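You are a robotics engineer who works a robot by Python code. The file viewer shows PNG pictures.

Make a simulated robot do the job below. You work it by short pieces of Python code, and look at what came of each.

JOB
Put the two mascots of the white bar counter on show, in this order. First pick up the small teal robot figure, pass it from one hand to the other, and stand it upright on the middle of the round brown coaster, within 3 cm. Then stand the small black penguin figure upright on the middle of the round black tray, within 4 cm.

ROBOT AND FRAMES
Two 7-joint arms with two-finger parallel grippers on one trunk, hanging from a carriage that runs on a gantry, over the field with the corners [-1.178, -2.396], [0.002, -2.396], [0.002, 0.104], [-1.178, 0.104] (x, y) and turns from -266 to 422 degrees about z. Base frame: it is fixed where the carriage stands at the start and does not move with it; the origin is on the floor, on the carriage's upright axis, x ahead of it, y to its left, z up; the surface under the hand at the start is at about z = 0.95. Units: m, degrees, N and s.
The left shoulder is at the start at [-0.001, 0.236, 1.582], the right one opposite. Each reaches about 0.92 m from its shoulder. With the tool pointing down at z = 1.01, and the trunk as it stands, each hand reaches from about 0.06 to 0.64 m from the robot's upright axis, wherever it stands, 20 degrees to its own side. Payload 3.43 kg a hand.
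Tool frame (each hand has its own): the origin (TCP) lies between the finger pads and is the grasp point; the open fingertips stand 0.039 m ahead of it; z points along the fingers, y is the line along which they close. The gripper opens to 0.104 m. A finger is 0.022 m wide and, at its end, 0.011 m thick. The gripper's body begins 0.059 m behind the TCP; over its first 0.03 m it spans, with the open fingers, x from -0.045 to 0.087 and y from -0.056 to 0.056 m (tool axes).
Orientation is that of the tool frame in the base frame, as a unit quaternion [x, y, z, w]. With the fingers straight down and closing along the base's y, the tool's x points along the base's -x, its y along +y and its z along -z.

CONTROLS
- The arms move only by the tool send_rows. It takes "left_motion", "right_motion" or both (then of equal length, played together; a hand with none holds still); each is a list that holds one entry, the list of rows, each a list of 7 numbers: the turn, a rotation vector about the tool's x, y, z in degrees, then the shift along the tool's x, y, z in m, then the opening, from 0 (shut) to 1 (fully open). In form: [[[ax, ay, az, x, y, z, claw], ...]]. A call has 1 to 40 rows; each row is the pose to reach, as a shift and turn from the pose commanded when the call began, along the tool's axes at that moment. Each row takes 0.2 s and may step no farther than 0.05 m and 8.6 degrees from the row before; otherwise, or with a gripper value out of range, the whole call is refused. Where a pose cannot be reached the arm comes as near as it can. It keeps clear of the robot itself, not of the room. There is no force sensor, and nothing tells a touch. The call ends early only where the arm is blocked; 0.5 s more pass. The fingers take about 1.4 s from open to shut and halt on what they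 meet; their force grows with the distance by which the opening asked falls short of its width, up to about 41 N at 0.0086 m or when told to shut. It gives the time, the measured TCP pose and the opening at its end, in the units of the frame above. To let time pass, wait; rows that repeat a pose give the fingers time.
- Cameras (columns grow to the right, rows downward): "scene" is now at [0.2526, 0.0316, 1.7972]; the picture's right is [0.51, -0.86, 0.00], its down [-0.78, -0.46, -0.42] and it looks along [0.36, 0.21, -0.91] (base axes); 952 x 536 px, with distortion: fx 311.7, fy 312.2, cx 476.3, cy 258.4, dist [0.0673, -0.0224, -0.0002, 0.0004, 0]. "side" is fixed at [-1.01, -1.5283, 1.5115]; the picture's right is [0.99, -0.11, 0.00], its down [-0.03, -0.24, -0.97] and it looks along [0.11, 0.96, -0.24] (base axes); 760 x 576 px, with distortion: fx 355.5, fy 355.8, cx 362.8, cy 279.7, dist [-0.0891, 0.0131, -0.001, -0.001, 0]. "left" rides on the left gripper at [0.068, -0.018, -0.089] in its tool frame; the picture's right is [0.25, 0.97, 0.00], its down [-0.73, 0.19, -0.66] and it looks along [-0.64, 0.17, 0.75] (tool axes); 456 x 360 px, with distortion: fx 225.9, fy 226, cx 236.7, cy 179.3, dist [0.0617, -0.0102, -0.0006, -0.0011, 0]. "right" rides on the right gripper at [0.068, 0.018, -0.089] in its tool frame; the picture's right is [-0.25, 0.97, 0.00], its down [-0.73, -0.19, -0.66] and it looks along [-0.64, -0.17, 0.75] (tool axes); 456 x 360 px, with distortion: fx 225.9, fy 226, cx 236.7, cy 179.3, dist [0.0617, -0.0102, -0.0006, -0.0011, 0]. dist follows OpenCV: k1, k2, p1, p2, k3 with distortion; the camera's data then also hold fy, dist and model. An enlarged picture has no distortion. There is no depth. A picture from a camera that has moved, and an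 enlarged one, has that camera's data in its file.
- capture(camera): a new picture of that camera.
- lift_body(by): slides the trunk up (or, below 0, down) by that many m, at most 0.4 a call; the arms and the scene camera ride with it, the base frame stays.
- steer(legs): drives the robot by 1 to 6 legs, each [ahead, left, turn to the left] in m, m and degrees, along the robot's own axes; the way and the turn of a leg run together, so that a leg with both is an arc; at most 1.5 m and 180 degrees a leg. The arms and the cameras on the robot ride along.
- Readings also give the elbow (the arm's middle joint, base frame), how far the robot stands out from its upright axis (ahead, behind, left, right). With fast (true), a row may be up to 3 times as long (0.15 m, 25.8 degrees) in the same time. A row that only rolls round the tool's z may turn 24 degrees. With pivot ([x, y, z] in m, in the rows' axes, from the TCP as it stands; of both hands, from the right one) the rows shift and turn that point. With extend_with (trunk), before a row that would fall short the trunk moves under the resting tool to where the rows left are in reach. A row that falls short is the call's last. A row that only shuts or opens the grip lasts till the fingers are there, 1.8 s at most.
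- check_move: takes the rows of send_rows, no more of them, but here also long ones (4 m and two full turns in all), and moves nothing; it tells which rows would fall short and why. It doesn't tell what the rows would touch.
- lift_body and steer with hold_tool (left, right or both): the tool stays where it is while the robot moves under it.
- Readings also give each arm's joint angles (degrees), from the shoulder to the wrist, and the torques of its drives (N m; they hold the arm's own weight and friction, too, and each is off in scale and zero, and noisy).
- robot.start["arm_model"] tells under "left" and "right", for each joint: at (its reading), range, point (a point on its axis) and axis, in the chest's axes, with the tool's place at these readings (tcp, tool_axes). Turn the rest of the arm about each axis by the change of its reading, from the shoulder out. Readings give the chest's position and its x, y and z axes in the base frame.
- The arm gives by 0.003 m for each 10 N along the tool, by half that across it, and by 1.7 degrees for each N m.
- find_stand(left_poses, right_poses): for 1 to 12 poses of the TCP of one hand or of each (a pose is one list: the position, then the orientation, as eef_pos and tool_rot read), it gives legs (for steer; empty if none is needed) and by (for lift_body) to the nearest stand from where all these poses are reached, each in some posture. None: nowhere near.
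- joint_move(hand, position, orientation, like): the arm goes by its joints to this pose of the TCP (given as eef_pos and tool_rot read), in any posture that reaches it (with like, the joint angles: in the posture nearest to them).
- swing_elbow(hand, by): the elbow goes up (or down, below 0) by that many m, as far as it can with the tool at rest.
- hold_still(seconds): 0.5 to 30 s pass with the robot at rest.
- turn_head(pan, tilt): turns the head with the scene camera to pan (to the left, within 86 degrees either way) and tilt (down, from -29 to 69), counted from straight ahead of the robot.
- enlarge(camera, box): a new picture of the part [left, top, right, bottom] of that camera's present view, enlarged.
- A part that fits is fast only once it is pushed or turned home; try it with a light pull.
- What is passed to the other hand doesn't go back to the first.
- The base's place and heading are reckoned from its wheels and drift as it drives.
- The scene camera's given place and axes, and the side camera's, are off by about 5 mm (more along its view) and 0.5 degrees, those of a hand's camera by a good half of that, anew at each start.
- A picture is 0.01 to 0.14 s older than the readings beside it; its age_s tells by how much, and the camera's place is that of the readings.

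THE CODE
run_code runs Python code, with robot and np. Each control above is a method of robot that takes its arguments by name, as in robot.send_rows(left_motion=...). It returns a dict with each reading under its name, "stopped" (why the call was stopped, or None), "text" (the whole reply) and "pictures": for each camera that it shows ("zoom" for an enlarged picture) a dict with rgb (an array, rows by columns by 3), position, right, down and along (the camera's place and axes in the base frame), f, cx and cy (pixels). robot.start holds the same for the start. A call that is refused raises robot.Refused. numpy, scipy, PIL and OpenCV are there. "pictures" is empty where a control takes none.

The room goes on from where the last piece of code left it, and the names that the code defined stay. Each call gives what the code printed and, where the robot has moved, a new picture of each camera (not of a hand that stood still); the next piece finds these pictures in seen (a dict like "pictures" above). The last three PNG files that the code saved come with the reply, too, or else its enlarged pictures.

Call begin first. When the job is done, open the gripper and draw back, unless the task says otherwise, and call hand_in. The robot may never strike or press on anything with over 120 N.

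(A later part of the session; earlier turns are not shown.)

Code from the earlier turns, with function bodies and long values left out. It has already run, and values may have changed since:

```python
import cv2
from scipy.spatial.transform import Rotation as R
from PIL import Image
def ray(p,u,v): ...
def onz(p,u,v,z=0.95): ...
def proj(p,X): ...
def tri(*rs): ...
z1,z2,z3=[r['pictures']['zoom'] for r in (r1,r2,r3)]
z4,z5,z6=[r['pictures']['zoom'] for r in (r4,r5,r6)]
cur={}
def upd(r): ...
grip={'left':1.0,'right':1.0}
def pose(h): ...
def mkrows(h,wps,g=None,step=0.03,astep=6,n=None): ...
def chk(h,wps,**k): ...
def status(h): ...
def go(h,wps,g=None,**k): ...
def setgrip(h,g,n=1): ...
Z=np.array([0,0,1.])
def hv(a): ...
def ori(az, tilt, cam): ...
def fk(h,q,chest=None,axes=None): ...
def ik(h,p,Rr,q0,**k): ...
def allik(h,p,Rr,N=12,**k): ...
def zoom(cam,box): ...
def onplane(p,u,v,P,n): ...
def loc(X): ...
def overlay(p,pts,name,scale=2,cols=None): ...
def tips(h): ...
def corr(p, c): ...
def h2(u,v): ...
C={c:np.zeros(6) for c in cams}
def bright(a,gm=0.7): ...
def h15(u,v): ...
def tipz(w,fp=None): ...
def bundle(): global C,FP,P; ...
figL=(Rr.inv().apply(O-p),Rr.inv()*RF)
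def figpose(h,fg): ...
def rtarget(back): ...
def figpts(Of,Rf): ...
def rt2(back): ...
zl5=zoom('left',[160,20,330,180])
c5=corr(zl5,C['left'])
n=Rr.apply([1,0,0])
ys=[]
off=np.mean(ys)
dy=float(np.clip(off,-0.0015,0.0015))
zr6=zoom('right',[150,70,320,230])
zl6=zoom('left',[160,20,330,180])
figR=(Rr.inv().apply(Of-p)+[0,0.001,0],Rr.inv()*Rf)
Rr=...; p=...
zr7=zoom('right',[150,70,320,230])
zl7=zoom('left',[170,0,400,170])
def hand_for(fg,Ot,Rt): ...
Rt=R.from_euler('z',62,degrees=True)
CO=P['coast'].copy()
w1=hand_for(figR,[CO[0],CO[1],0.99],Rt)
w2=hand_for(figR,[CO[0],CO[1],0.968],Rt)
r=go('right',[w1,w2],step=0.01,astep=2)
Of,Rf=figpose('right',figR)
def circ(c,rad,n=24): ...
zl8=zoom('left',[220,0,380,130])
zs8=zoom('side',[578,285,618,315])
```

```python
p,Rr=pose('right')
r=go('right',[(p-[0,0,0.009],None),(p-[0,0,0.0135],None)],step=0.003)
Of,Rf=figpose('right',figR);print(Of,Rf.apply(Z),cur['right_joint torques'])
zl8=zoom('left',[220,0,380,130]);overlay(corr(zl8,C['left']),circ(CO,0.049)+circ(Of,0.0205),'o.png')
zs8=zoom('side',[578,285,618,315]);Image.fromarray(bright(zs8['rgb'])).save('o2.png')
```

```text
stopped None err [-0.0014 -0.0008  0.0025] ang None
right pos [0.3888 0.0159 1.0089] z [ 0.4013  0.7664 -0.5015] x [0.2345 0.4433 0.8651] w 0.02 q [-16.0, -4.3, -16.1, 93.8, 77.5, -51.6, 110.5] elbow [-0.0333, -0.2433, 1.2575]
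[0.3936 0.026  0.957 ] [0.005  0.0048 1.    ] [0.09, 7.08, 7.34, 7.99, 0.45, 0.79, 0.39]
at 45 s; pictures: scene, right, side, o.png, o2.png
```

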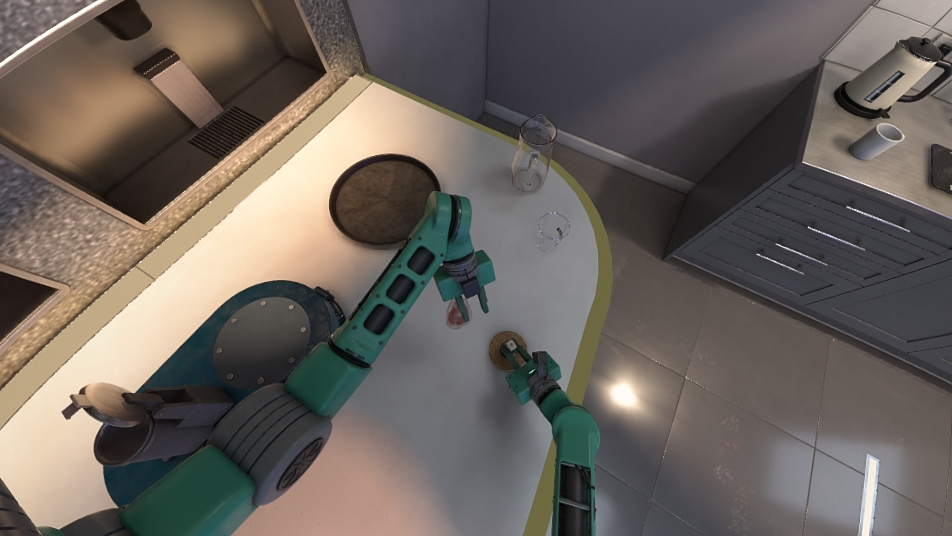

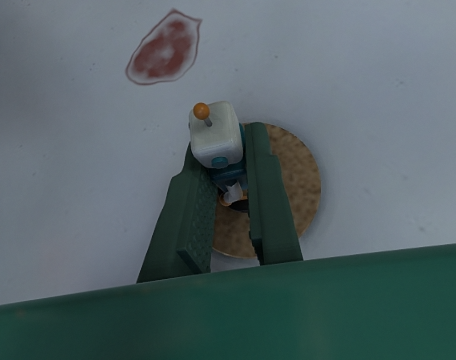

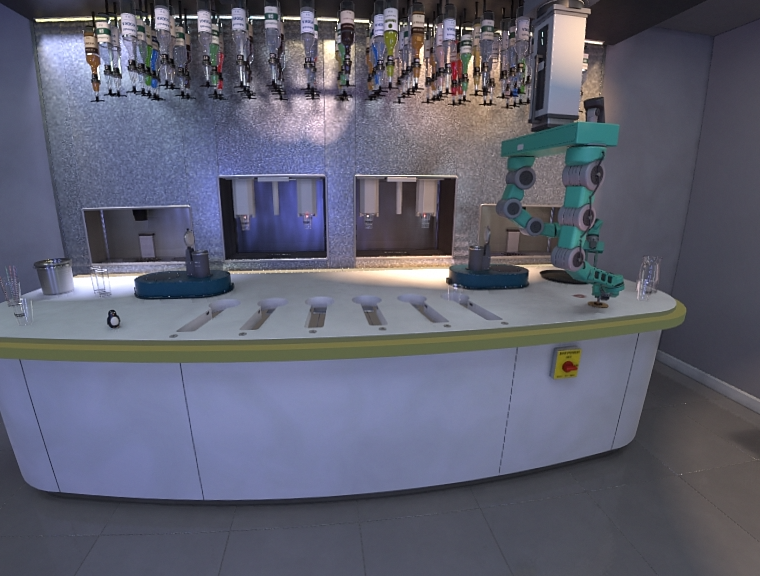

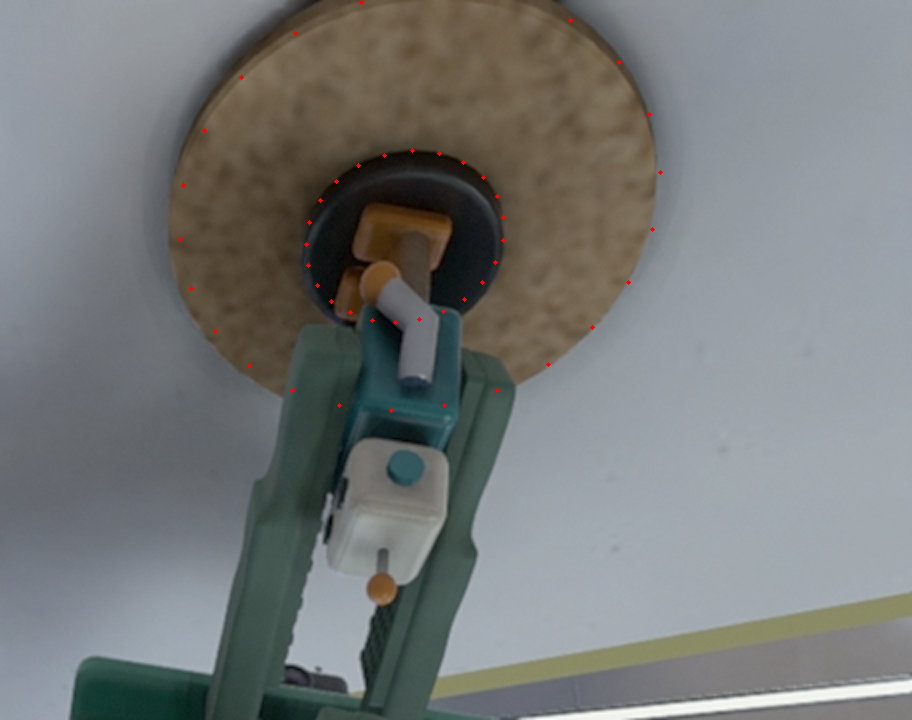

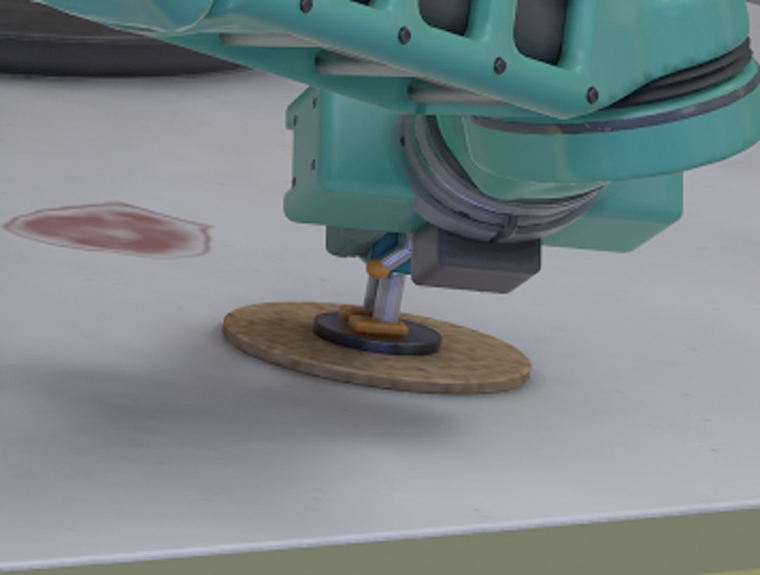

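```python
p,Rr=pose('right')
r=go('right',[(p-[0,0,0.0027],None)],n=2)
Of,Rf=figpose('right',figR);print(Of,Rf.apply(Z),cur['right_joint torques'])
zs9=zoom('side',[578,285,618,315])
Image.fromarray(bright(cv2.resize(np.vstack([z['rgb'][240:410,200:560] for z in (zs8,zs9)]),None,fx=2.2,fy=2.2,interpolation=cv2.INTER_CUBIC))).save('o2.png')
def shift(a,b,box):
    l,t,r_,b_=box;T=a['rgb'][t:b_,l:r_];M=cv2.matchTemplate(b['rgb'][t-30:b_+30,l-30:r_+30],T,cv2.TM_CCOEFF_NORMED);_,mx,_,lc=cv2.minMaxLoc(M);return lc[0]-30,lc[1]-30,round(mx,3)
print('base',shift(zs8,zs9,(335,295,420,345)),'hand',shift(zs8,zs9,(410,200,560,290)))
```

```text
stopped None err [ 0.0022 -0.0006  0.0019] ang None
right pos [0.391  0.0153 1.0081] z [ 0.404   0.7693 -0.495 ] x [0.2305 0.438  0.8689] w 0.02 q [-15.8, -4.1, -16.1, 93.4, 78.0, -51.6, 109.9] elbow [-0.0331, -0.2485, 1.2599]
[0.3961 0.0257 0.9563] [ 0.0002 -0.0013  1.    ] [0.7, 4.44, 4.78, 5.06, -0.44, 0.52, 0.31]
base (2, 0, 0.996) hand (2, 2, 0.994)
at 45 s; pictures: scene, side, o2.png
```

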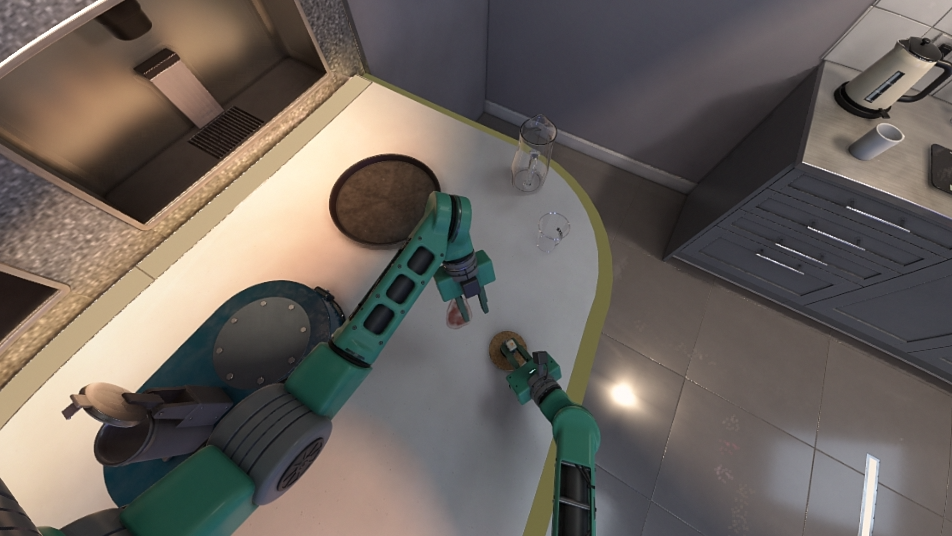

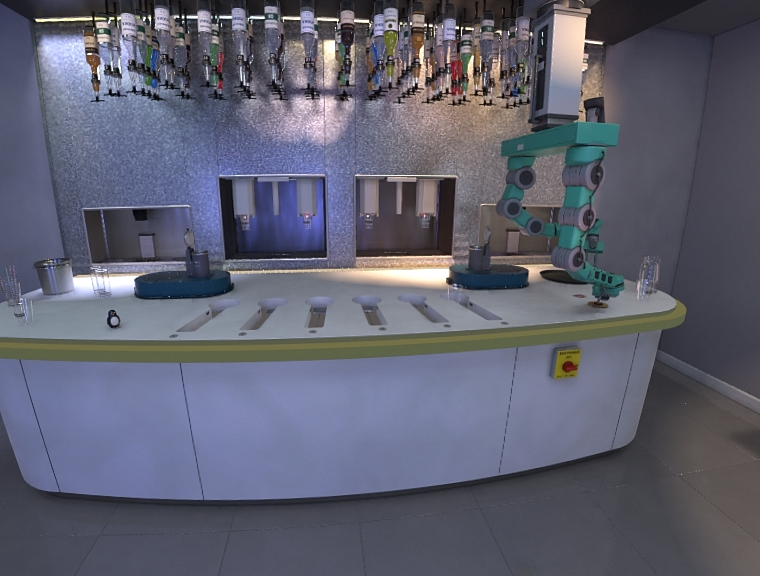

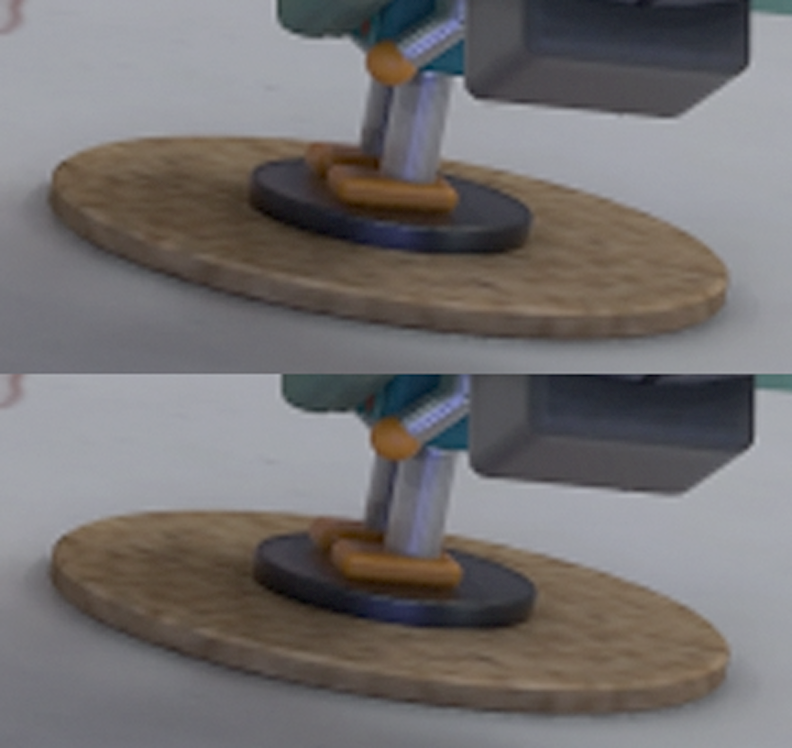

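```python
p,Rr=pose('right');u=Rr.inv().apply([0,0,0.001]).tolist()
r=upd(robot.send_rows(right_motion=[[[0,0,0,*u,0.11],[0,0,0,*u,0.2],[0,0,0,*u,0.27],[0,0,0,*u,0.52],[0,0,0,*u,0.52]]]));grip['right']=0.52
status('right')
if cur['right_width']>0.048:
    p,Rr=pose('right')
    r=go('right',[(p-Rr.apply([0,0,0.04]),None),(p-Rr.apply([0,0,0.10])+[0,0,0.02],None)],step=0.012)
zr9=zoom('right',[165,20,335,170]);overlay(corr(zr9,C['right']),circ(CO,0.049)+[CO+[0,0,0.0897]],'o.png')
zs9=zoom('side',[578,282,618,312]);Image.fromarray(bright(zs9['rgb'])).save('o2.png')
```

```text
right pos [0.3904 0.0152 1.005 ] z [ 0.4007  0.7712 -0.4947] x [0.2324 0.4367 0.8691] w 0.0541 q [-15.8, -4.0, -16.2, 92.9, 78.4, -51.5, 109.3] elbow [-0.0331, -0.2485, 1.2599]
stopped None err [-0.0012  0.0002 -0.0002] ang None
right pos [ 0.3491 -0.0617  1.0743] z [ 0.4007  0.7712 -0.4947] x [0.2324 0.4367 0.8691] w 0.0541 q [-2.2, -18.4, -12.8, 112.6, 80.0, -70.5, 117.2] elbow [-0.1041, -0.2382, 1.2739]
at 50 s; pictures: scene, right, side, o.png, o2.png
```

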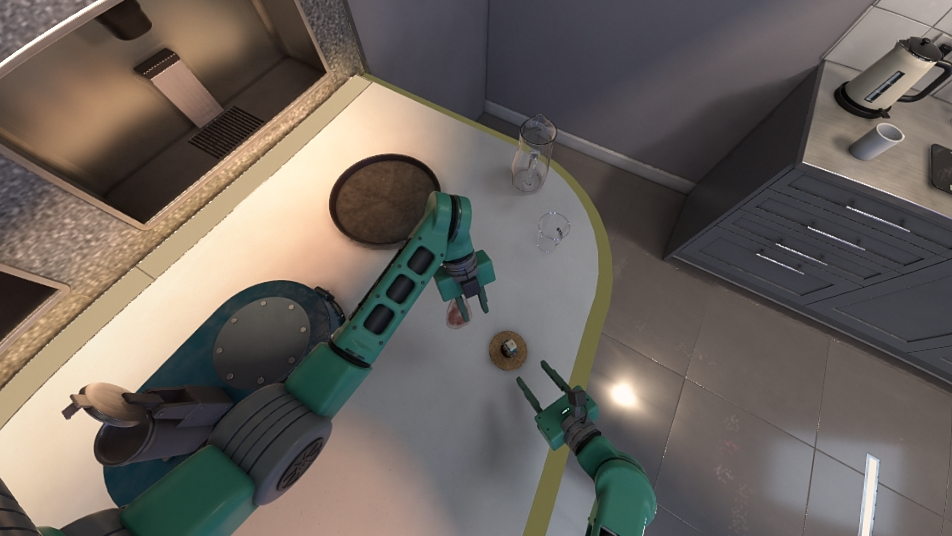

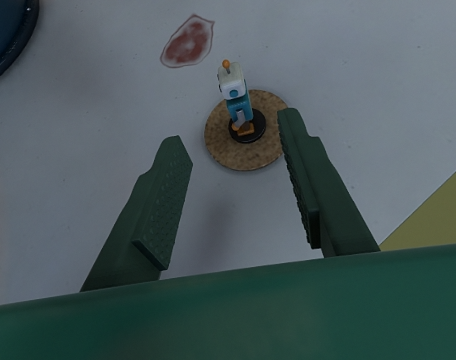

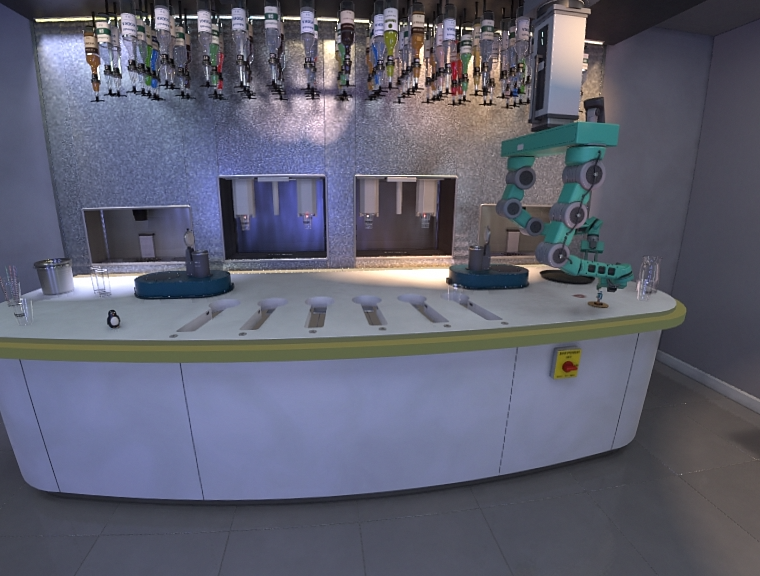

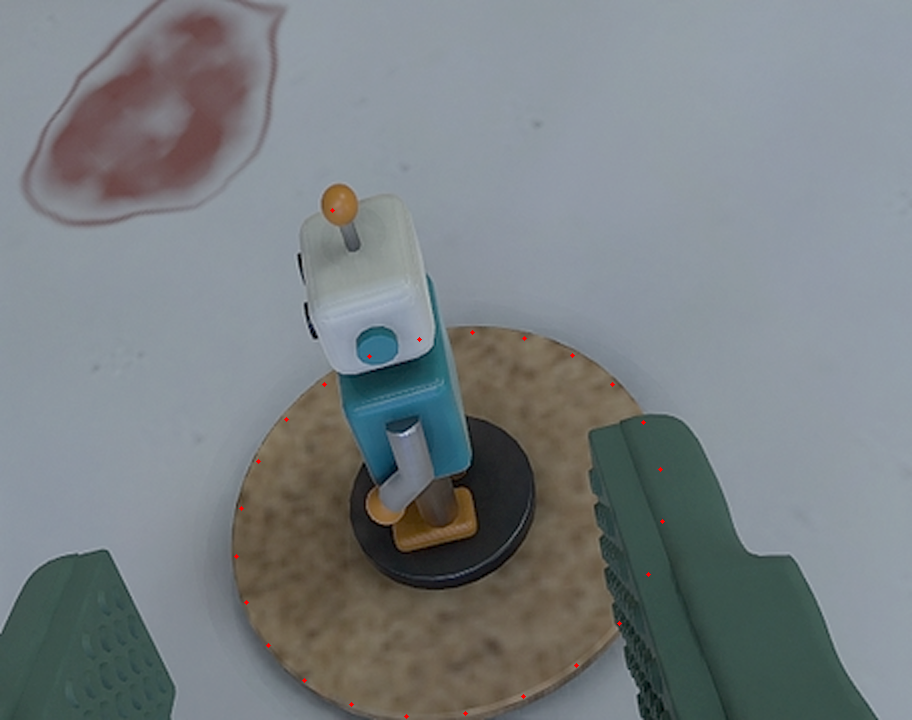

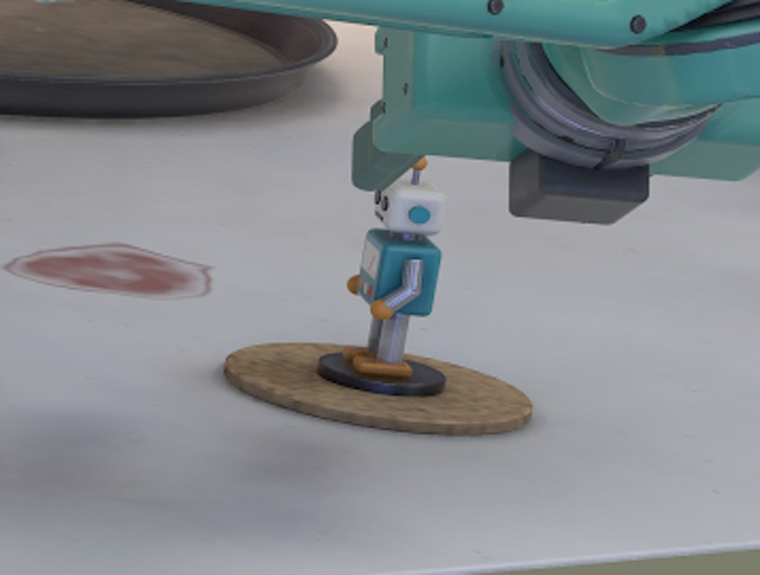

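```python
p,Rr=pose('right')
w=[(p+[-0.01,-0.04,0.12],None),(np.array([0.36,-0.14,1.33]),ori(235,65,-1))]
c=chk('right',w);print(c['text'])
if 'every row' in c['text']: go('right',w)
Ld=ori(180,30,1)
for cam in (1,-1):
    print(cam,[q.round() for q in allik('left',[0.50,0.236,1.30],ori(180,35,cam),10)])
print(cur['trunk travel left (down, up)'],cur['chest position'])
r=upd(robot.turn_head(pan=86,tilt=35));v1=r['pictures']['scene']
Image.fromarray(v1['rgb']).save('v1.png')
r=upd(robot.turn_head(pan=86,tilt=-5));v2=r['pictures']['scene']
```

```text
every row is in reach
stopped None err [0.0004 0.0042 0.0011] ang 0.42
right pos [ 0.3604 -0.1358  1.3311] z [ 0.5223  0.7379 -0.4275] x [0.2436 0.3513 0.904 ] w 0.0541 q [13.2, -25.5, 3.8, 139.8, 88.8, -101.6, 156.1] elbow [-0.0936, -0.212, 1.2811]
1 [array([  0., -24.,  49.,  96., 147., 105., 147.]), array([  0., -49.,  88.,  70.,  26., -89.,  26.])]
-1 [array([  0., -32.,  63.,  88., 149., 100., -31.]), array([   0.,  -39.,   73.,   81.,   29.,  -96., -151.])]
[-0.595, 0.045] [-0.0006, -0.0003, 1.589]
Traceback (most recent call last):
  File "code26", line 10, in <module>
    r=upd(robot.turn_head(pan=86,tilt=35));v1=r['pictures']['scene']
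                                              ~~~~~~~~~~~~~^^^^^^^^^
KeyError: 'scene'
at 54 s; pictures: scene, right, side
```

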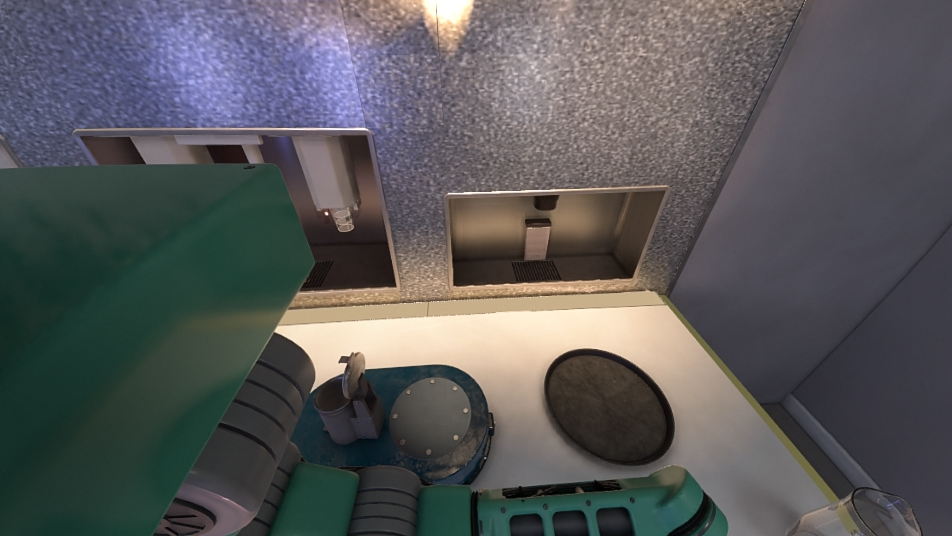

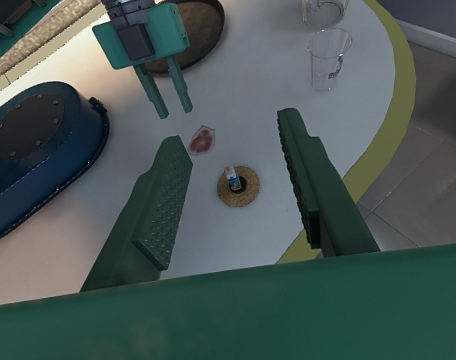

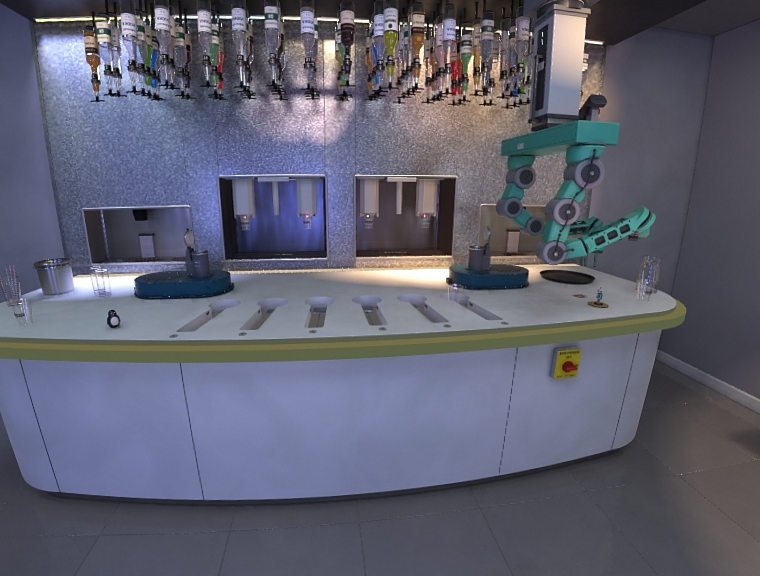

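```python
v1=seen['scene']
zt1=zoom('scene',[520,330,700,480]);Image.fromarray(bright(zt1['rgb'])).save('v0.png')
upd(robot.turn_head(pan=86,tilt=-10));v2=robot.capture(camera='scene')['pictures']['scene']
Image.fromarray(bright(v2['rgb'])).save('v2.png')
zb=zoom('side',[330,0,620,150]);Image.fromarray(bright(zb['rgb'])).save('v3.png')
print('lid top',tri(ray(v1,357,353),ray(seen['side'],488,227)))
```

```text
lid top (array([-0.0125,  0.5333,  1.3048]), [np.float64(0.0005694735218515642), np.float64(0.0005694735218517587)])
at 56 s; pictures: scene, side, v0.png, v2.png, v3.png
```

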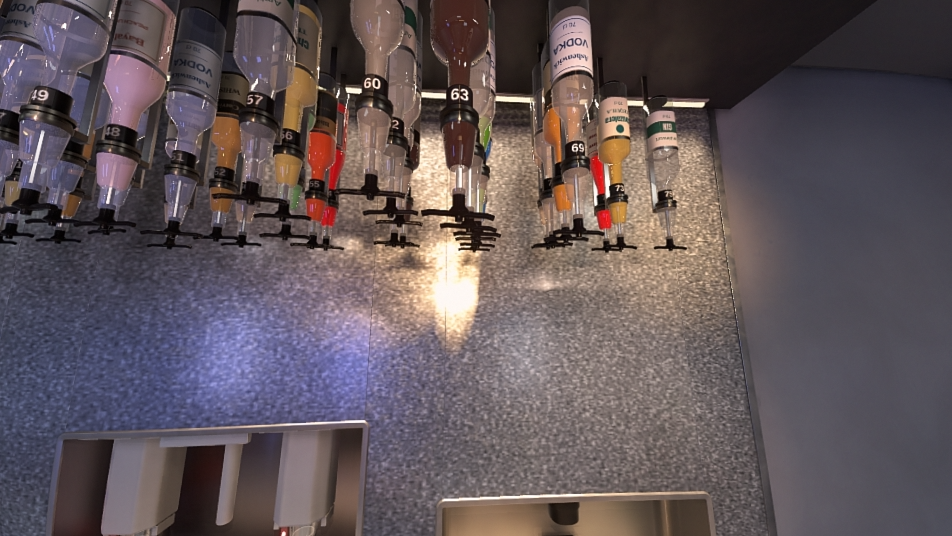

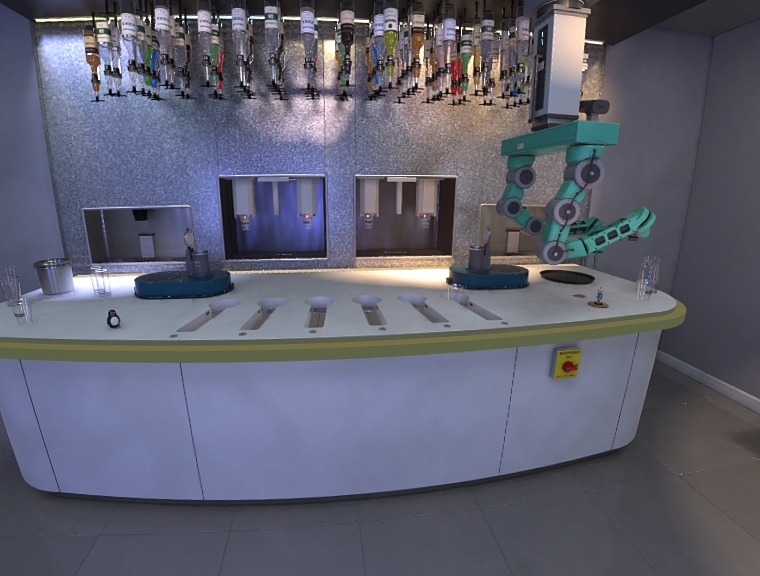

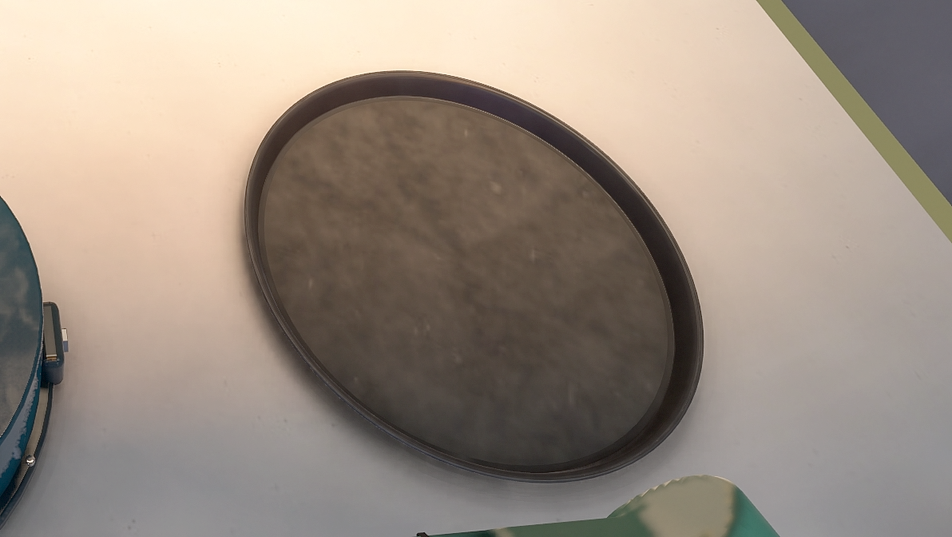

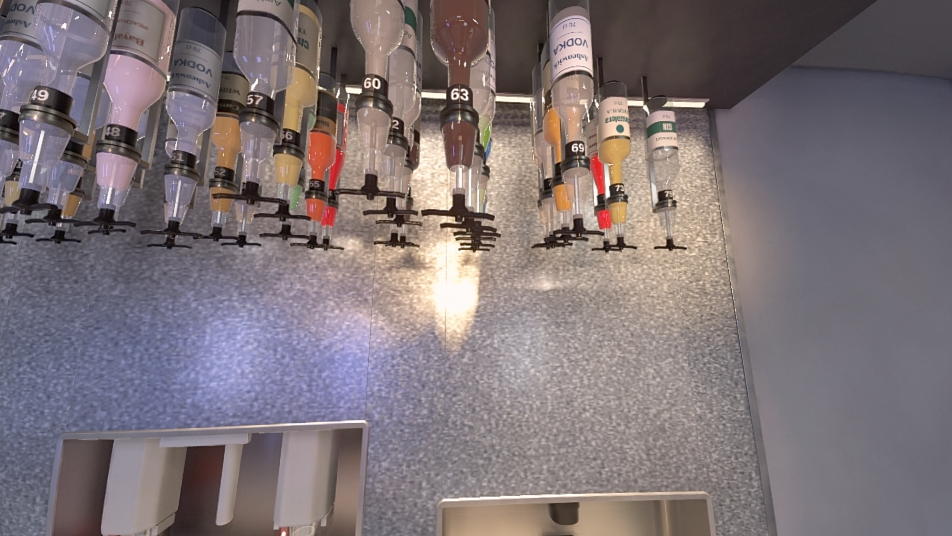

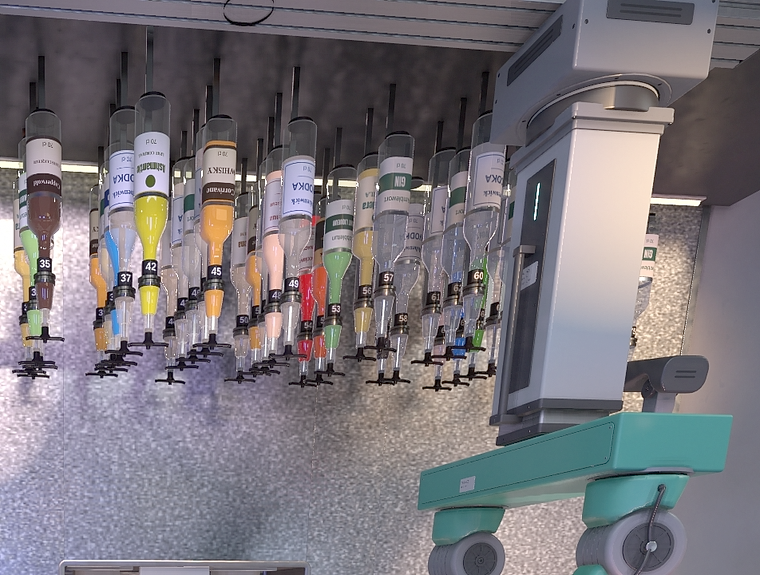

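```python
print('60',tri(ray(v2,371,190),ray(zb,470,347)),'57',tri(ray(v2,250,198),ray(zb,382,348)),'49',tri(ray(v2,25,208),ray(zb,288,352)))
def fitcirc(pts):
    pts=np.array(pts)[:,:2];Am=np.c_[2*pts,np.ones(len(pts))];so=np.linalg.lstsq(Am,(pts**2).sum(1),rcond=None)[0];c=so[:2];rr=np.sqrt(so[2]+c@c)
    return c,round(rr,4),np.abs(np.linalg.norm(pts-c,axis=1)-rr).max().round(4)
ct=corr(zt1,C['scene'])
rim=[(400,70),(300,98),(245,200),(270,300),(350,400),(450,460),(560,481),(660,443),(703,340),(670,230),(600,152),(500,92)]
for z in (0.97,0.975,0.98): print(z,fitcirc([onz(ct,*uv,z) for uv in rim]))
c2=corr(z2,C['side'])
for z in (0.97,0.975,0.98): print(z,fitcirc([onz(c2,*uv,z) for uv in [(131,186),(200,174),(300,181),(360,196),(388,213),(340,226),(260,224),(180,208)]]))
c6=corr(z6,C['side'])
print('penguin base',onz(c6,376,417,0.952), np.linalg.norm(onz(c6,298,432,.952)-onz(c6,455,402,.952)))
Pb=onz(c6,376,417,0.952);o,d=ray(c6,335,180);t=((Pb-o)[:2]@d[:2])/(d[:2]@d[:2]);print('top',o+t*d)
cs=corr(seen['side'],C['side'])
print('platform 2',[onz(cs,*uv) for uv in [(136,296),(185,298),(232,292)]],'glasses',onz(cs,103,295),onz(cs,25,323))
```

```text
60 (array([0.0988, 0.4731, 2.0707]), [np.float64(0.002920511184699075), np.float64(0.0029205111846992604)]) 57 (array([-0.0812,  0.5373,  2.0791]), [np.float64(0.0018224484677781415), np.float64(0.0018224484677785509)]) 49 (array([-0.317 ,  0.5051,  2.0512]), [np.float64(0.0024991232542176016), np.float64(0.0024991232542181416)])
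0.97 (array([0.6138, 0.5884]), np.float64(0.1746), np.float64(0.0024))
0.975 (array([0.6115, 0.5855]), np.float64(0.1737), np.float64(0.0023))
0.98 (array([0.6091, 0.5826]), np.float64(0.1727), np.float64(0.0023))
0.97 (array([0.6285, 0.6031]), np.float64(0.1794), np.float64(0.011))
0.975 (array([0.6134, 0.5834]), np.float64(0.1777), np.float64(0.0109))
0.98 (array([0.5982, 0.5638]), np.float64(0.1761), np.float64(0.0108))
penguin base [-1.9442 -0.0192  0.952 ] 0.04200207834772269
top [-1.9433 -0.0187  1.0335]
platform 2 [array([-2.1024,  0.4917,  0.95  ]), array([-1.7947,  0.4221,  0.95  ]), array([-1.5583,  0.5201,  0.95  ])] glasses [-2.319   0.5328  0.95  ] [-2.4253  0.0709  0.95  ]
at 56 s; pictures: none, as the robot has not moved
```

```python
TRAY=np.array([0.612,0.585])
p,Rr=pose('left')
w=[(p+[0,0.04,0.10],None),(np.array([0.48,0.25,1.32]),ori(180,35,-1))]
c=chk('left',w,g=1.0);print(c['text'])
if 'every row' in c['text']: go('left',w,g=1.0)
def axes(th): return R.from_euler('z',th,degrees=True).as_matrix().T
for th in (90,105):
  for zc in (1.58,1.48):
    for az,tl in ((0,35),(45,35),(-45,35),(45,20)):
        q0=np.array([80,20,40,40,149,100,-31.])
        q,e=ik('left',np.array([-1.944,-0.019,0.99]),ori(az,tl,-1),q0,chest=[-1.17,0.03,zc],axes=axes(th))
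        print(th,zc,az,tl,q.round(),round(e,2))
```

```text
every row is in reach
stopped None err [-0.0021 -0.0001  0.0008] ang 0.46
left pos [0.4779 0.2499 1.3208] z [ 0.5791 -0.0007 -0.8153] x [0.8153 0.0044 0.5791] w 0.1039 q [2.3, -41.0, 71.3, 88.5, 150.3, 100.5, -32.9] elbow [0.0083, 0.236, 1.3454]
90 1.58 0 35 [ 95.   9. -13.  86. 164.  56. -18.] 1.26
90 1.58 45 35 [ 85.  -2.  25.  54. 130.  67.  44.] 0.0
90 1.58 -45 35 [ 98.  20. -13.  80. 164.  88. -79.] 7.29
90 1.58 45 20 [ 90.   3.  28.  48. 143.  78.  28.] 0.0
90 1.48 0 35 [ 97.  -2.   4.  94. 164.  73. -28.] 0.01
90 1.48 45 35 [ 85. -10.  35.  67. 128.  83.  30.] 0.0
90 1.48 -45 35 [102.  19. -13.  94. 164. 105. -89.] 4.84
90 1.48 45 20 [ 90.  -5.  38.  60. 137.  95.  17.] 0.0
105 1.58 0 35 [ 73.   7.  -8.  82. 164.  55. -12.] 0.05
105 1.58 45 35 [ 63.   3.  23.  51. 127.  71.  50.] 0.0
105 1.58 -45 35 [ 76.  18. -13.  81. 164.  81. -68.] 6.9
105 1.58 45 20 [ 68.   6.  26.  46. 140.  79.  35.] 0.0
105 1.48 0 35 [ 73. -17.  37.  72. 160.  68. -17.] 0.0
105 1.48 45 35 [ 63.  -6.  34.  63. 124.  87.  36.] 0.0
105 1.48 -45 35 [ 79.  18. -13.  96. 164. 100. -78.] 4.65
105 1.48 45 20 [ 68.  -2.  37.  57. 135.  97.  24.] 0.0
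at 60 s; pictures: scene, left, side
```

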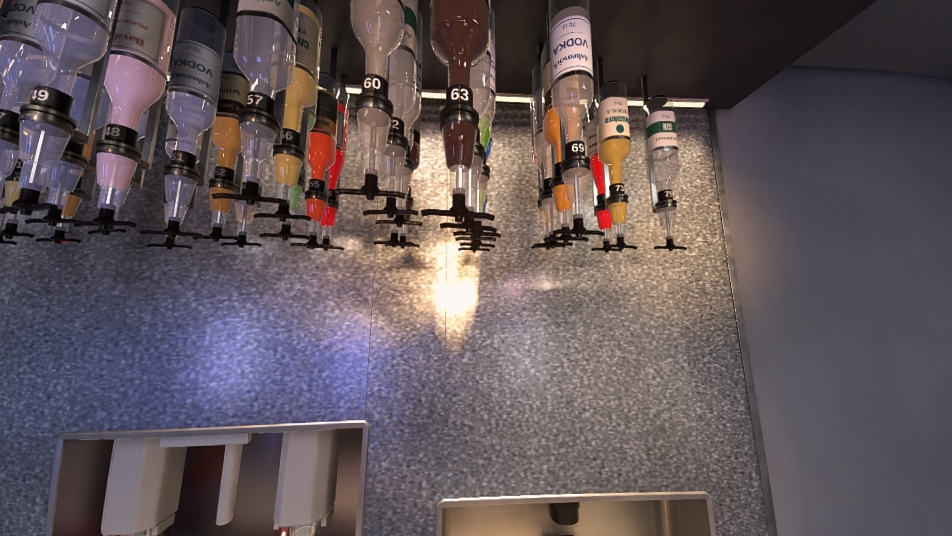

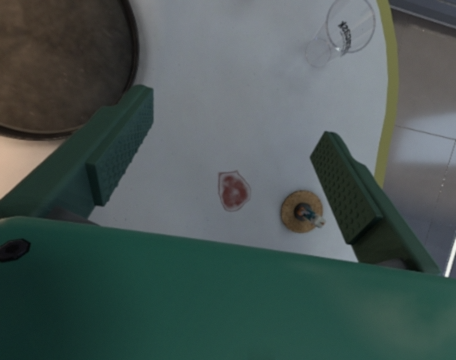

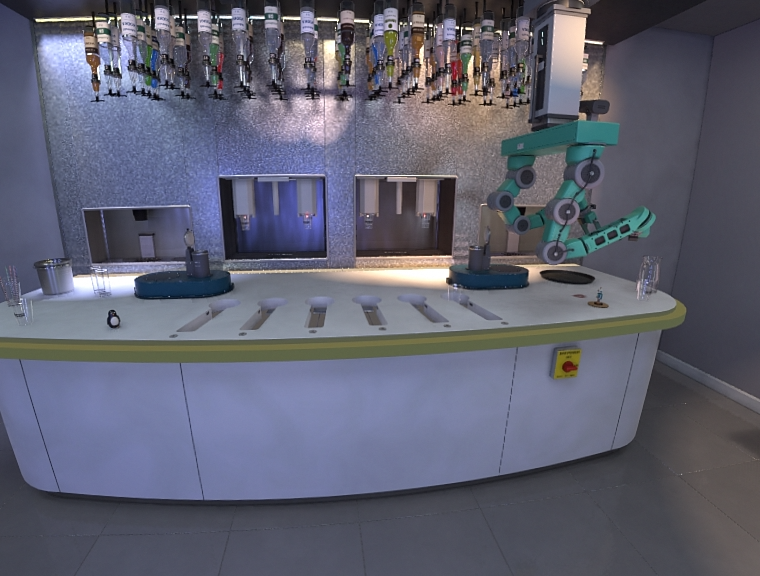

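```python
upd(robot.turn_head(pan=60,tilt=55))
r=upd(robot.steer(legs=[[-0.1,-0.13,0],[-0.85,0,0]]));print(r['stopped'],cur['robot x, y, heading']);status('left');status('right')
```

```text
None [-0.9503, -0.1275, -0.2]
left pos [-0.4678  0.1206  1.3196] z [ 0.5791 -0.0019 -0.8153] x [0.8153 0.0006 0.5791] w 0.1039 q [2.2, -40.9, 71.3, 88.5, 150.3, 100.5, -32.7] elbow [-0.9387, 0.1101, 1.3475]
right pos [-0.5892 -0.2653  1.3304] z [ 0.5263  0.7342 -0.4288] x [0.2459 0.3514 0.9034] w 0.0541 q [13.2, -25.7, 4.1, 139.6, 88.7, -101.4, 155.9] elbow [-1.0424, -0.3403, 1.2799]
at 67 s; pictures: scene, right, left, side
```

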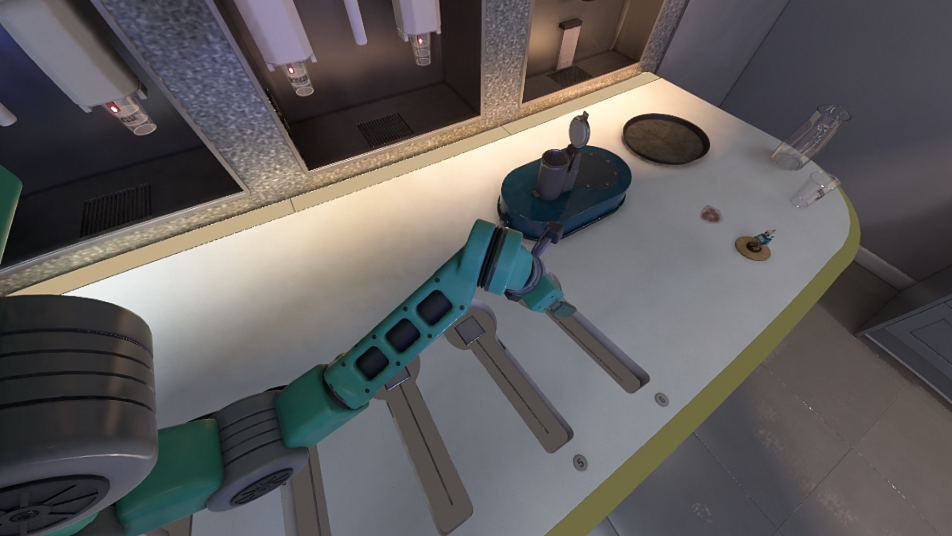

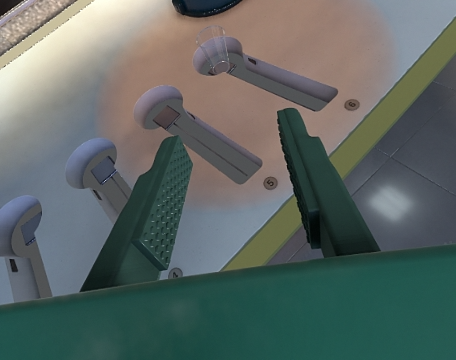

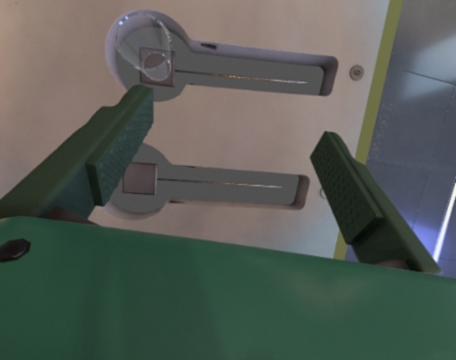

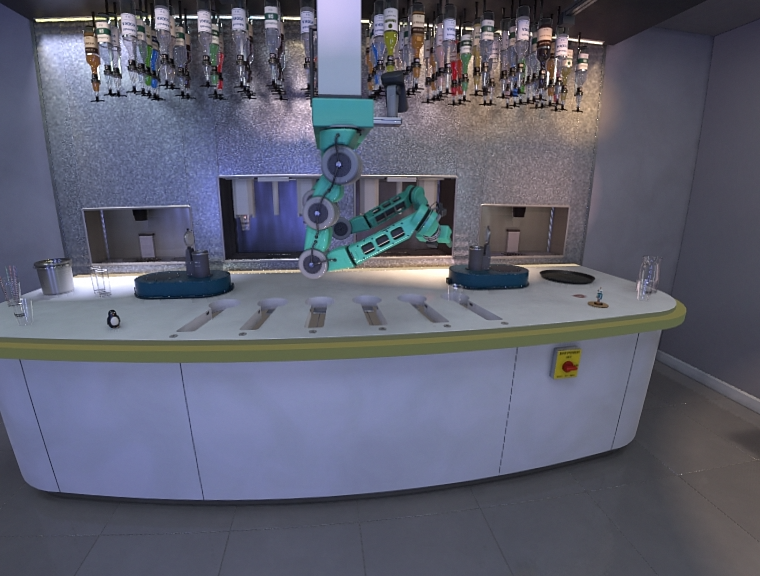

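```python
r=upd(robot.steer(legs=[[0,0,105]]));print(r['stopped'],cur['robot x, y, heading']);status('left')
def swing(h,deg,n=None):
    p,Rr=pose(h);c=np.array(cur['chest position']);ax=np.array(cur['chest axes']);sh=c+ax[1]*(0.2359 if h=='left' else -0.2359)
    n=n or int(np.ceil(abs(deg)/4));w=[]
    for i in range(1,n+1):
        Q=R.from_euler('z',deg*i/n,degrees=True);w.append((sh+Q.apply(p-sh),Q*Rr))
    return w
w=swing('left',60);c=chk('left',w,step=0.045);print(c['text'])
if 'every row' in c['text']: go('left',w,step=0.045)
def drive_to(x,y,th=None):
    X,Y,T=cur['robot x, y, heading'];d=R.from_euler('z',-T,degrees=True).apply([x-X,y-Y,0]);legs=[[float(d[0]),float(d[1]),0]]
    if th is not None: legs.append([0,0,float(th-T)])
    r=upd(robot.steer(legs=legs));print(r['stopped'],cur['robot x, y, heading']);return r
drive_to(-1.165,0.02);status('left');status('right')
upd(robot.turn_head(pan=86,tilt=50))
```

```text
None [-0.9496, -0.1265, 104.3]
left pos [-1.3103  0.2767  1.3208] z [-0.1411  0.5617 -0.8152] x [-0.2067  0.7886  0.5791] w 0.1039 q [2.3, -40.9, 71.3, 88.5, 150.4, 100.5, -32.8] elbow [-1.1803, -0.175, 1.3469]
every row is in reach
stopped None err [ 0.0019 -0.0005 -0.0008] ang 0.24
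left pos [-1.6426 -0.0705  1.32  ] z [-0.5565  0.1626 -0.8148] x [-0.7856  0.2164  0.5797] w 0.1039 q [62.6, -39.6, 69.3, 90.0, 150.3, 101.6, -33.6] elbow [-1.1886, -0.1823, 1.3434]
None [-1.1595, 0.0183, 104.2]
left pos [-1.8571  0.0737  1.3214] z [-0.5562  0.1631 -0.8149] x [-0.7851  0.2182  0.5796] w 0.1039 q [62.6, -39.6, 69.2, 89.9, 150.2, 101.6, -33.6] elbow [-1.4016, -0.0372, 1.3424]
right pos [-1.121   0.4012  1.331 ] z [-0.8452  0.3228 -0.4259] x [-0.3989  0.1492  0.9048] w 0.0541 q [13.2, -25.4, 3.6, 139.8, 88.8, -101.5, 156.0] elbow [-0.9331, -0.0185, 1.2809]
at 78 s; pictures: scene, right, left, side
```

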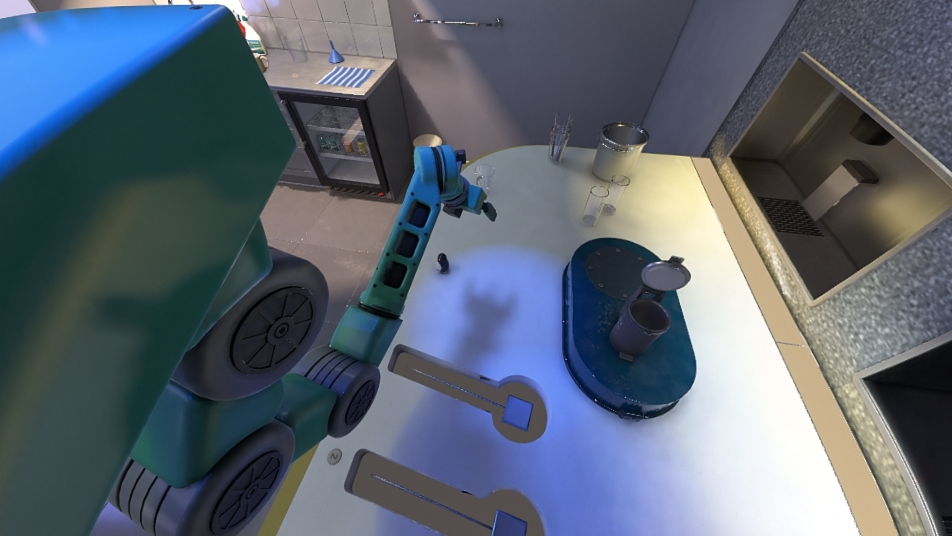

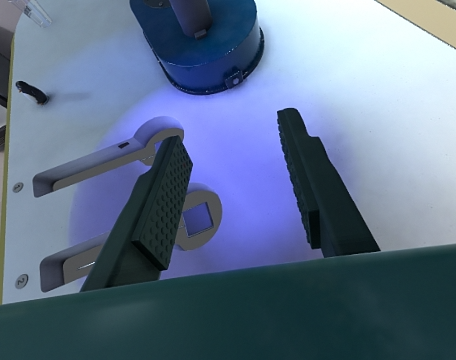

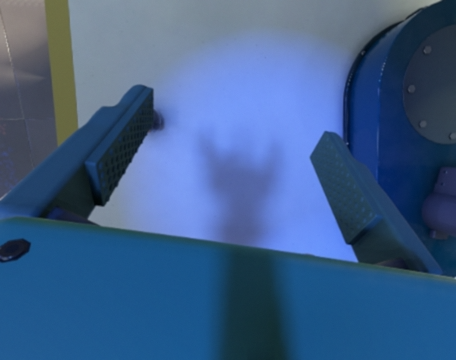

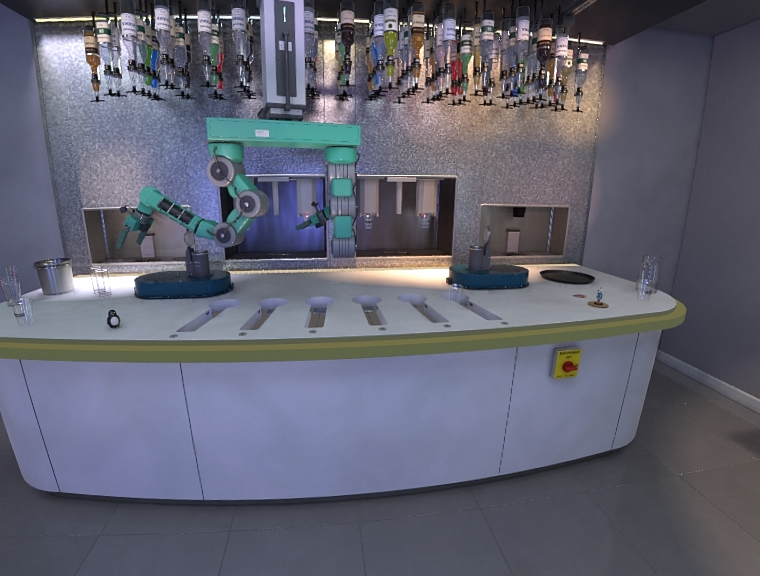

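```python
cs=corr(seen['scene'],C['scene']);print(onz(cs,443,270,0.955),onz(corr(seen['right'],C['right']),42,100,0.96))
PG=onz(cs,443,270,0.955)
r=upd(robot.lift_body(by=-0.07));print(r['stopped'],cur['chest position'])
RP=ori(40,30,-1)
pv=np.array([PG[0],PG[1],0.99])-RP.apply([0,0,0.14])
c=chk('left',[(pv,RP)]);print(c['text'])
if 'every row' in c['text']: go('left',[(pv,RP)],step=0.02,astep=4)
zp=zoom('left',[170,20,310,140]);Image.fromarray(bright(cv2.resize(zp['rgb'],None,fx=2,fy=2,interpolation=cv2.INTER_CUBIC),0.55)).save('o.png')
u,v=proj(robot.capture(camera='scene')['pictures']['scene'],PG+[0,0,0.04])
zp2=zoom('scene',[u-30,v-25,u+30,v+25]);Image.fromarray(bright(zp2['rgb'],0.55)).save('o2.png')
u,v=proj(robot.capture(camera='right')['pictures']['right'],PG+[0,0,0.04]);print(u,v)
if 25<u<430 and 25<v<330:
    zp3=zoom('right',[u-25,v-22,u+25,v+22]);Image.fromarray(bright(cv2.resize(zp3['rgb'],None,fx=2,fy=2,interpolation=cv2.INTER_CUBIC),0.55)).save('o3.png')
```

```text
[-1.926  -0.0433  0.955 ] [-1.9315 -0.0356  0.96  ]
None [-1.1637, 0.0177, 1.5202]
every row is in reach
stopped None err [ 0.0003 -0.0015  0.0008] ang 0.36
left pos [-1.872   0.0002  1.112 ] z [-0.3885 -0.3214 -0.8636] x [-0.6628 -0.5536  0.5042] w 0.1039 q [60.2, -27.2, 55.6, 74.3, 123.6, 102.2, 21.9] elbow [-1.4272, -0.0336, 1.2508]
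4.955067380132846 75.43815865694766
at 83 s; pictures: scene, right, left, side, o.png, o2.png
```

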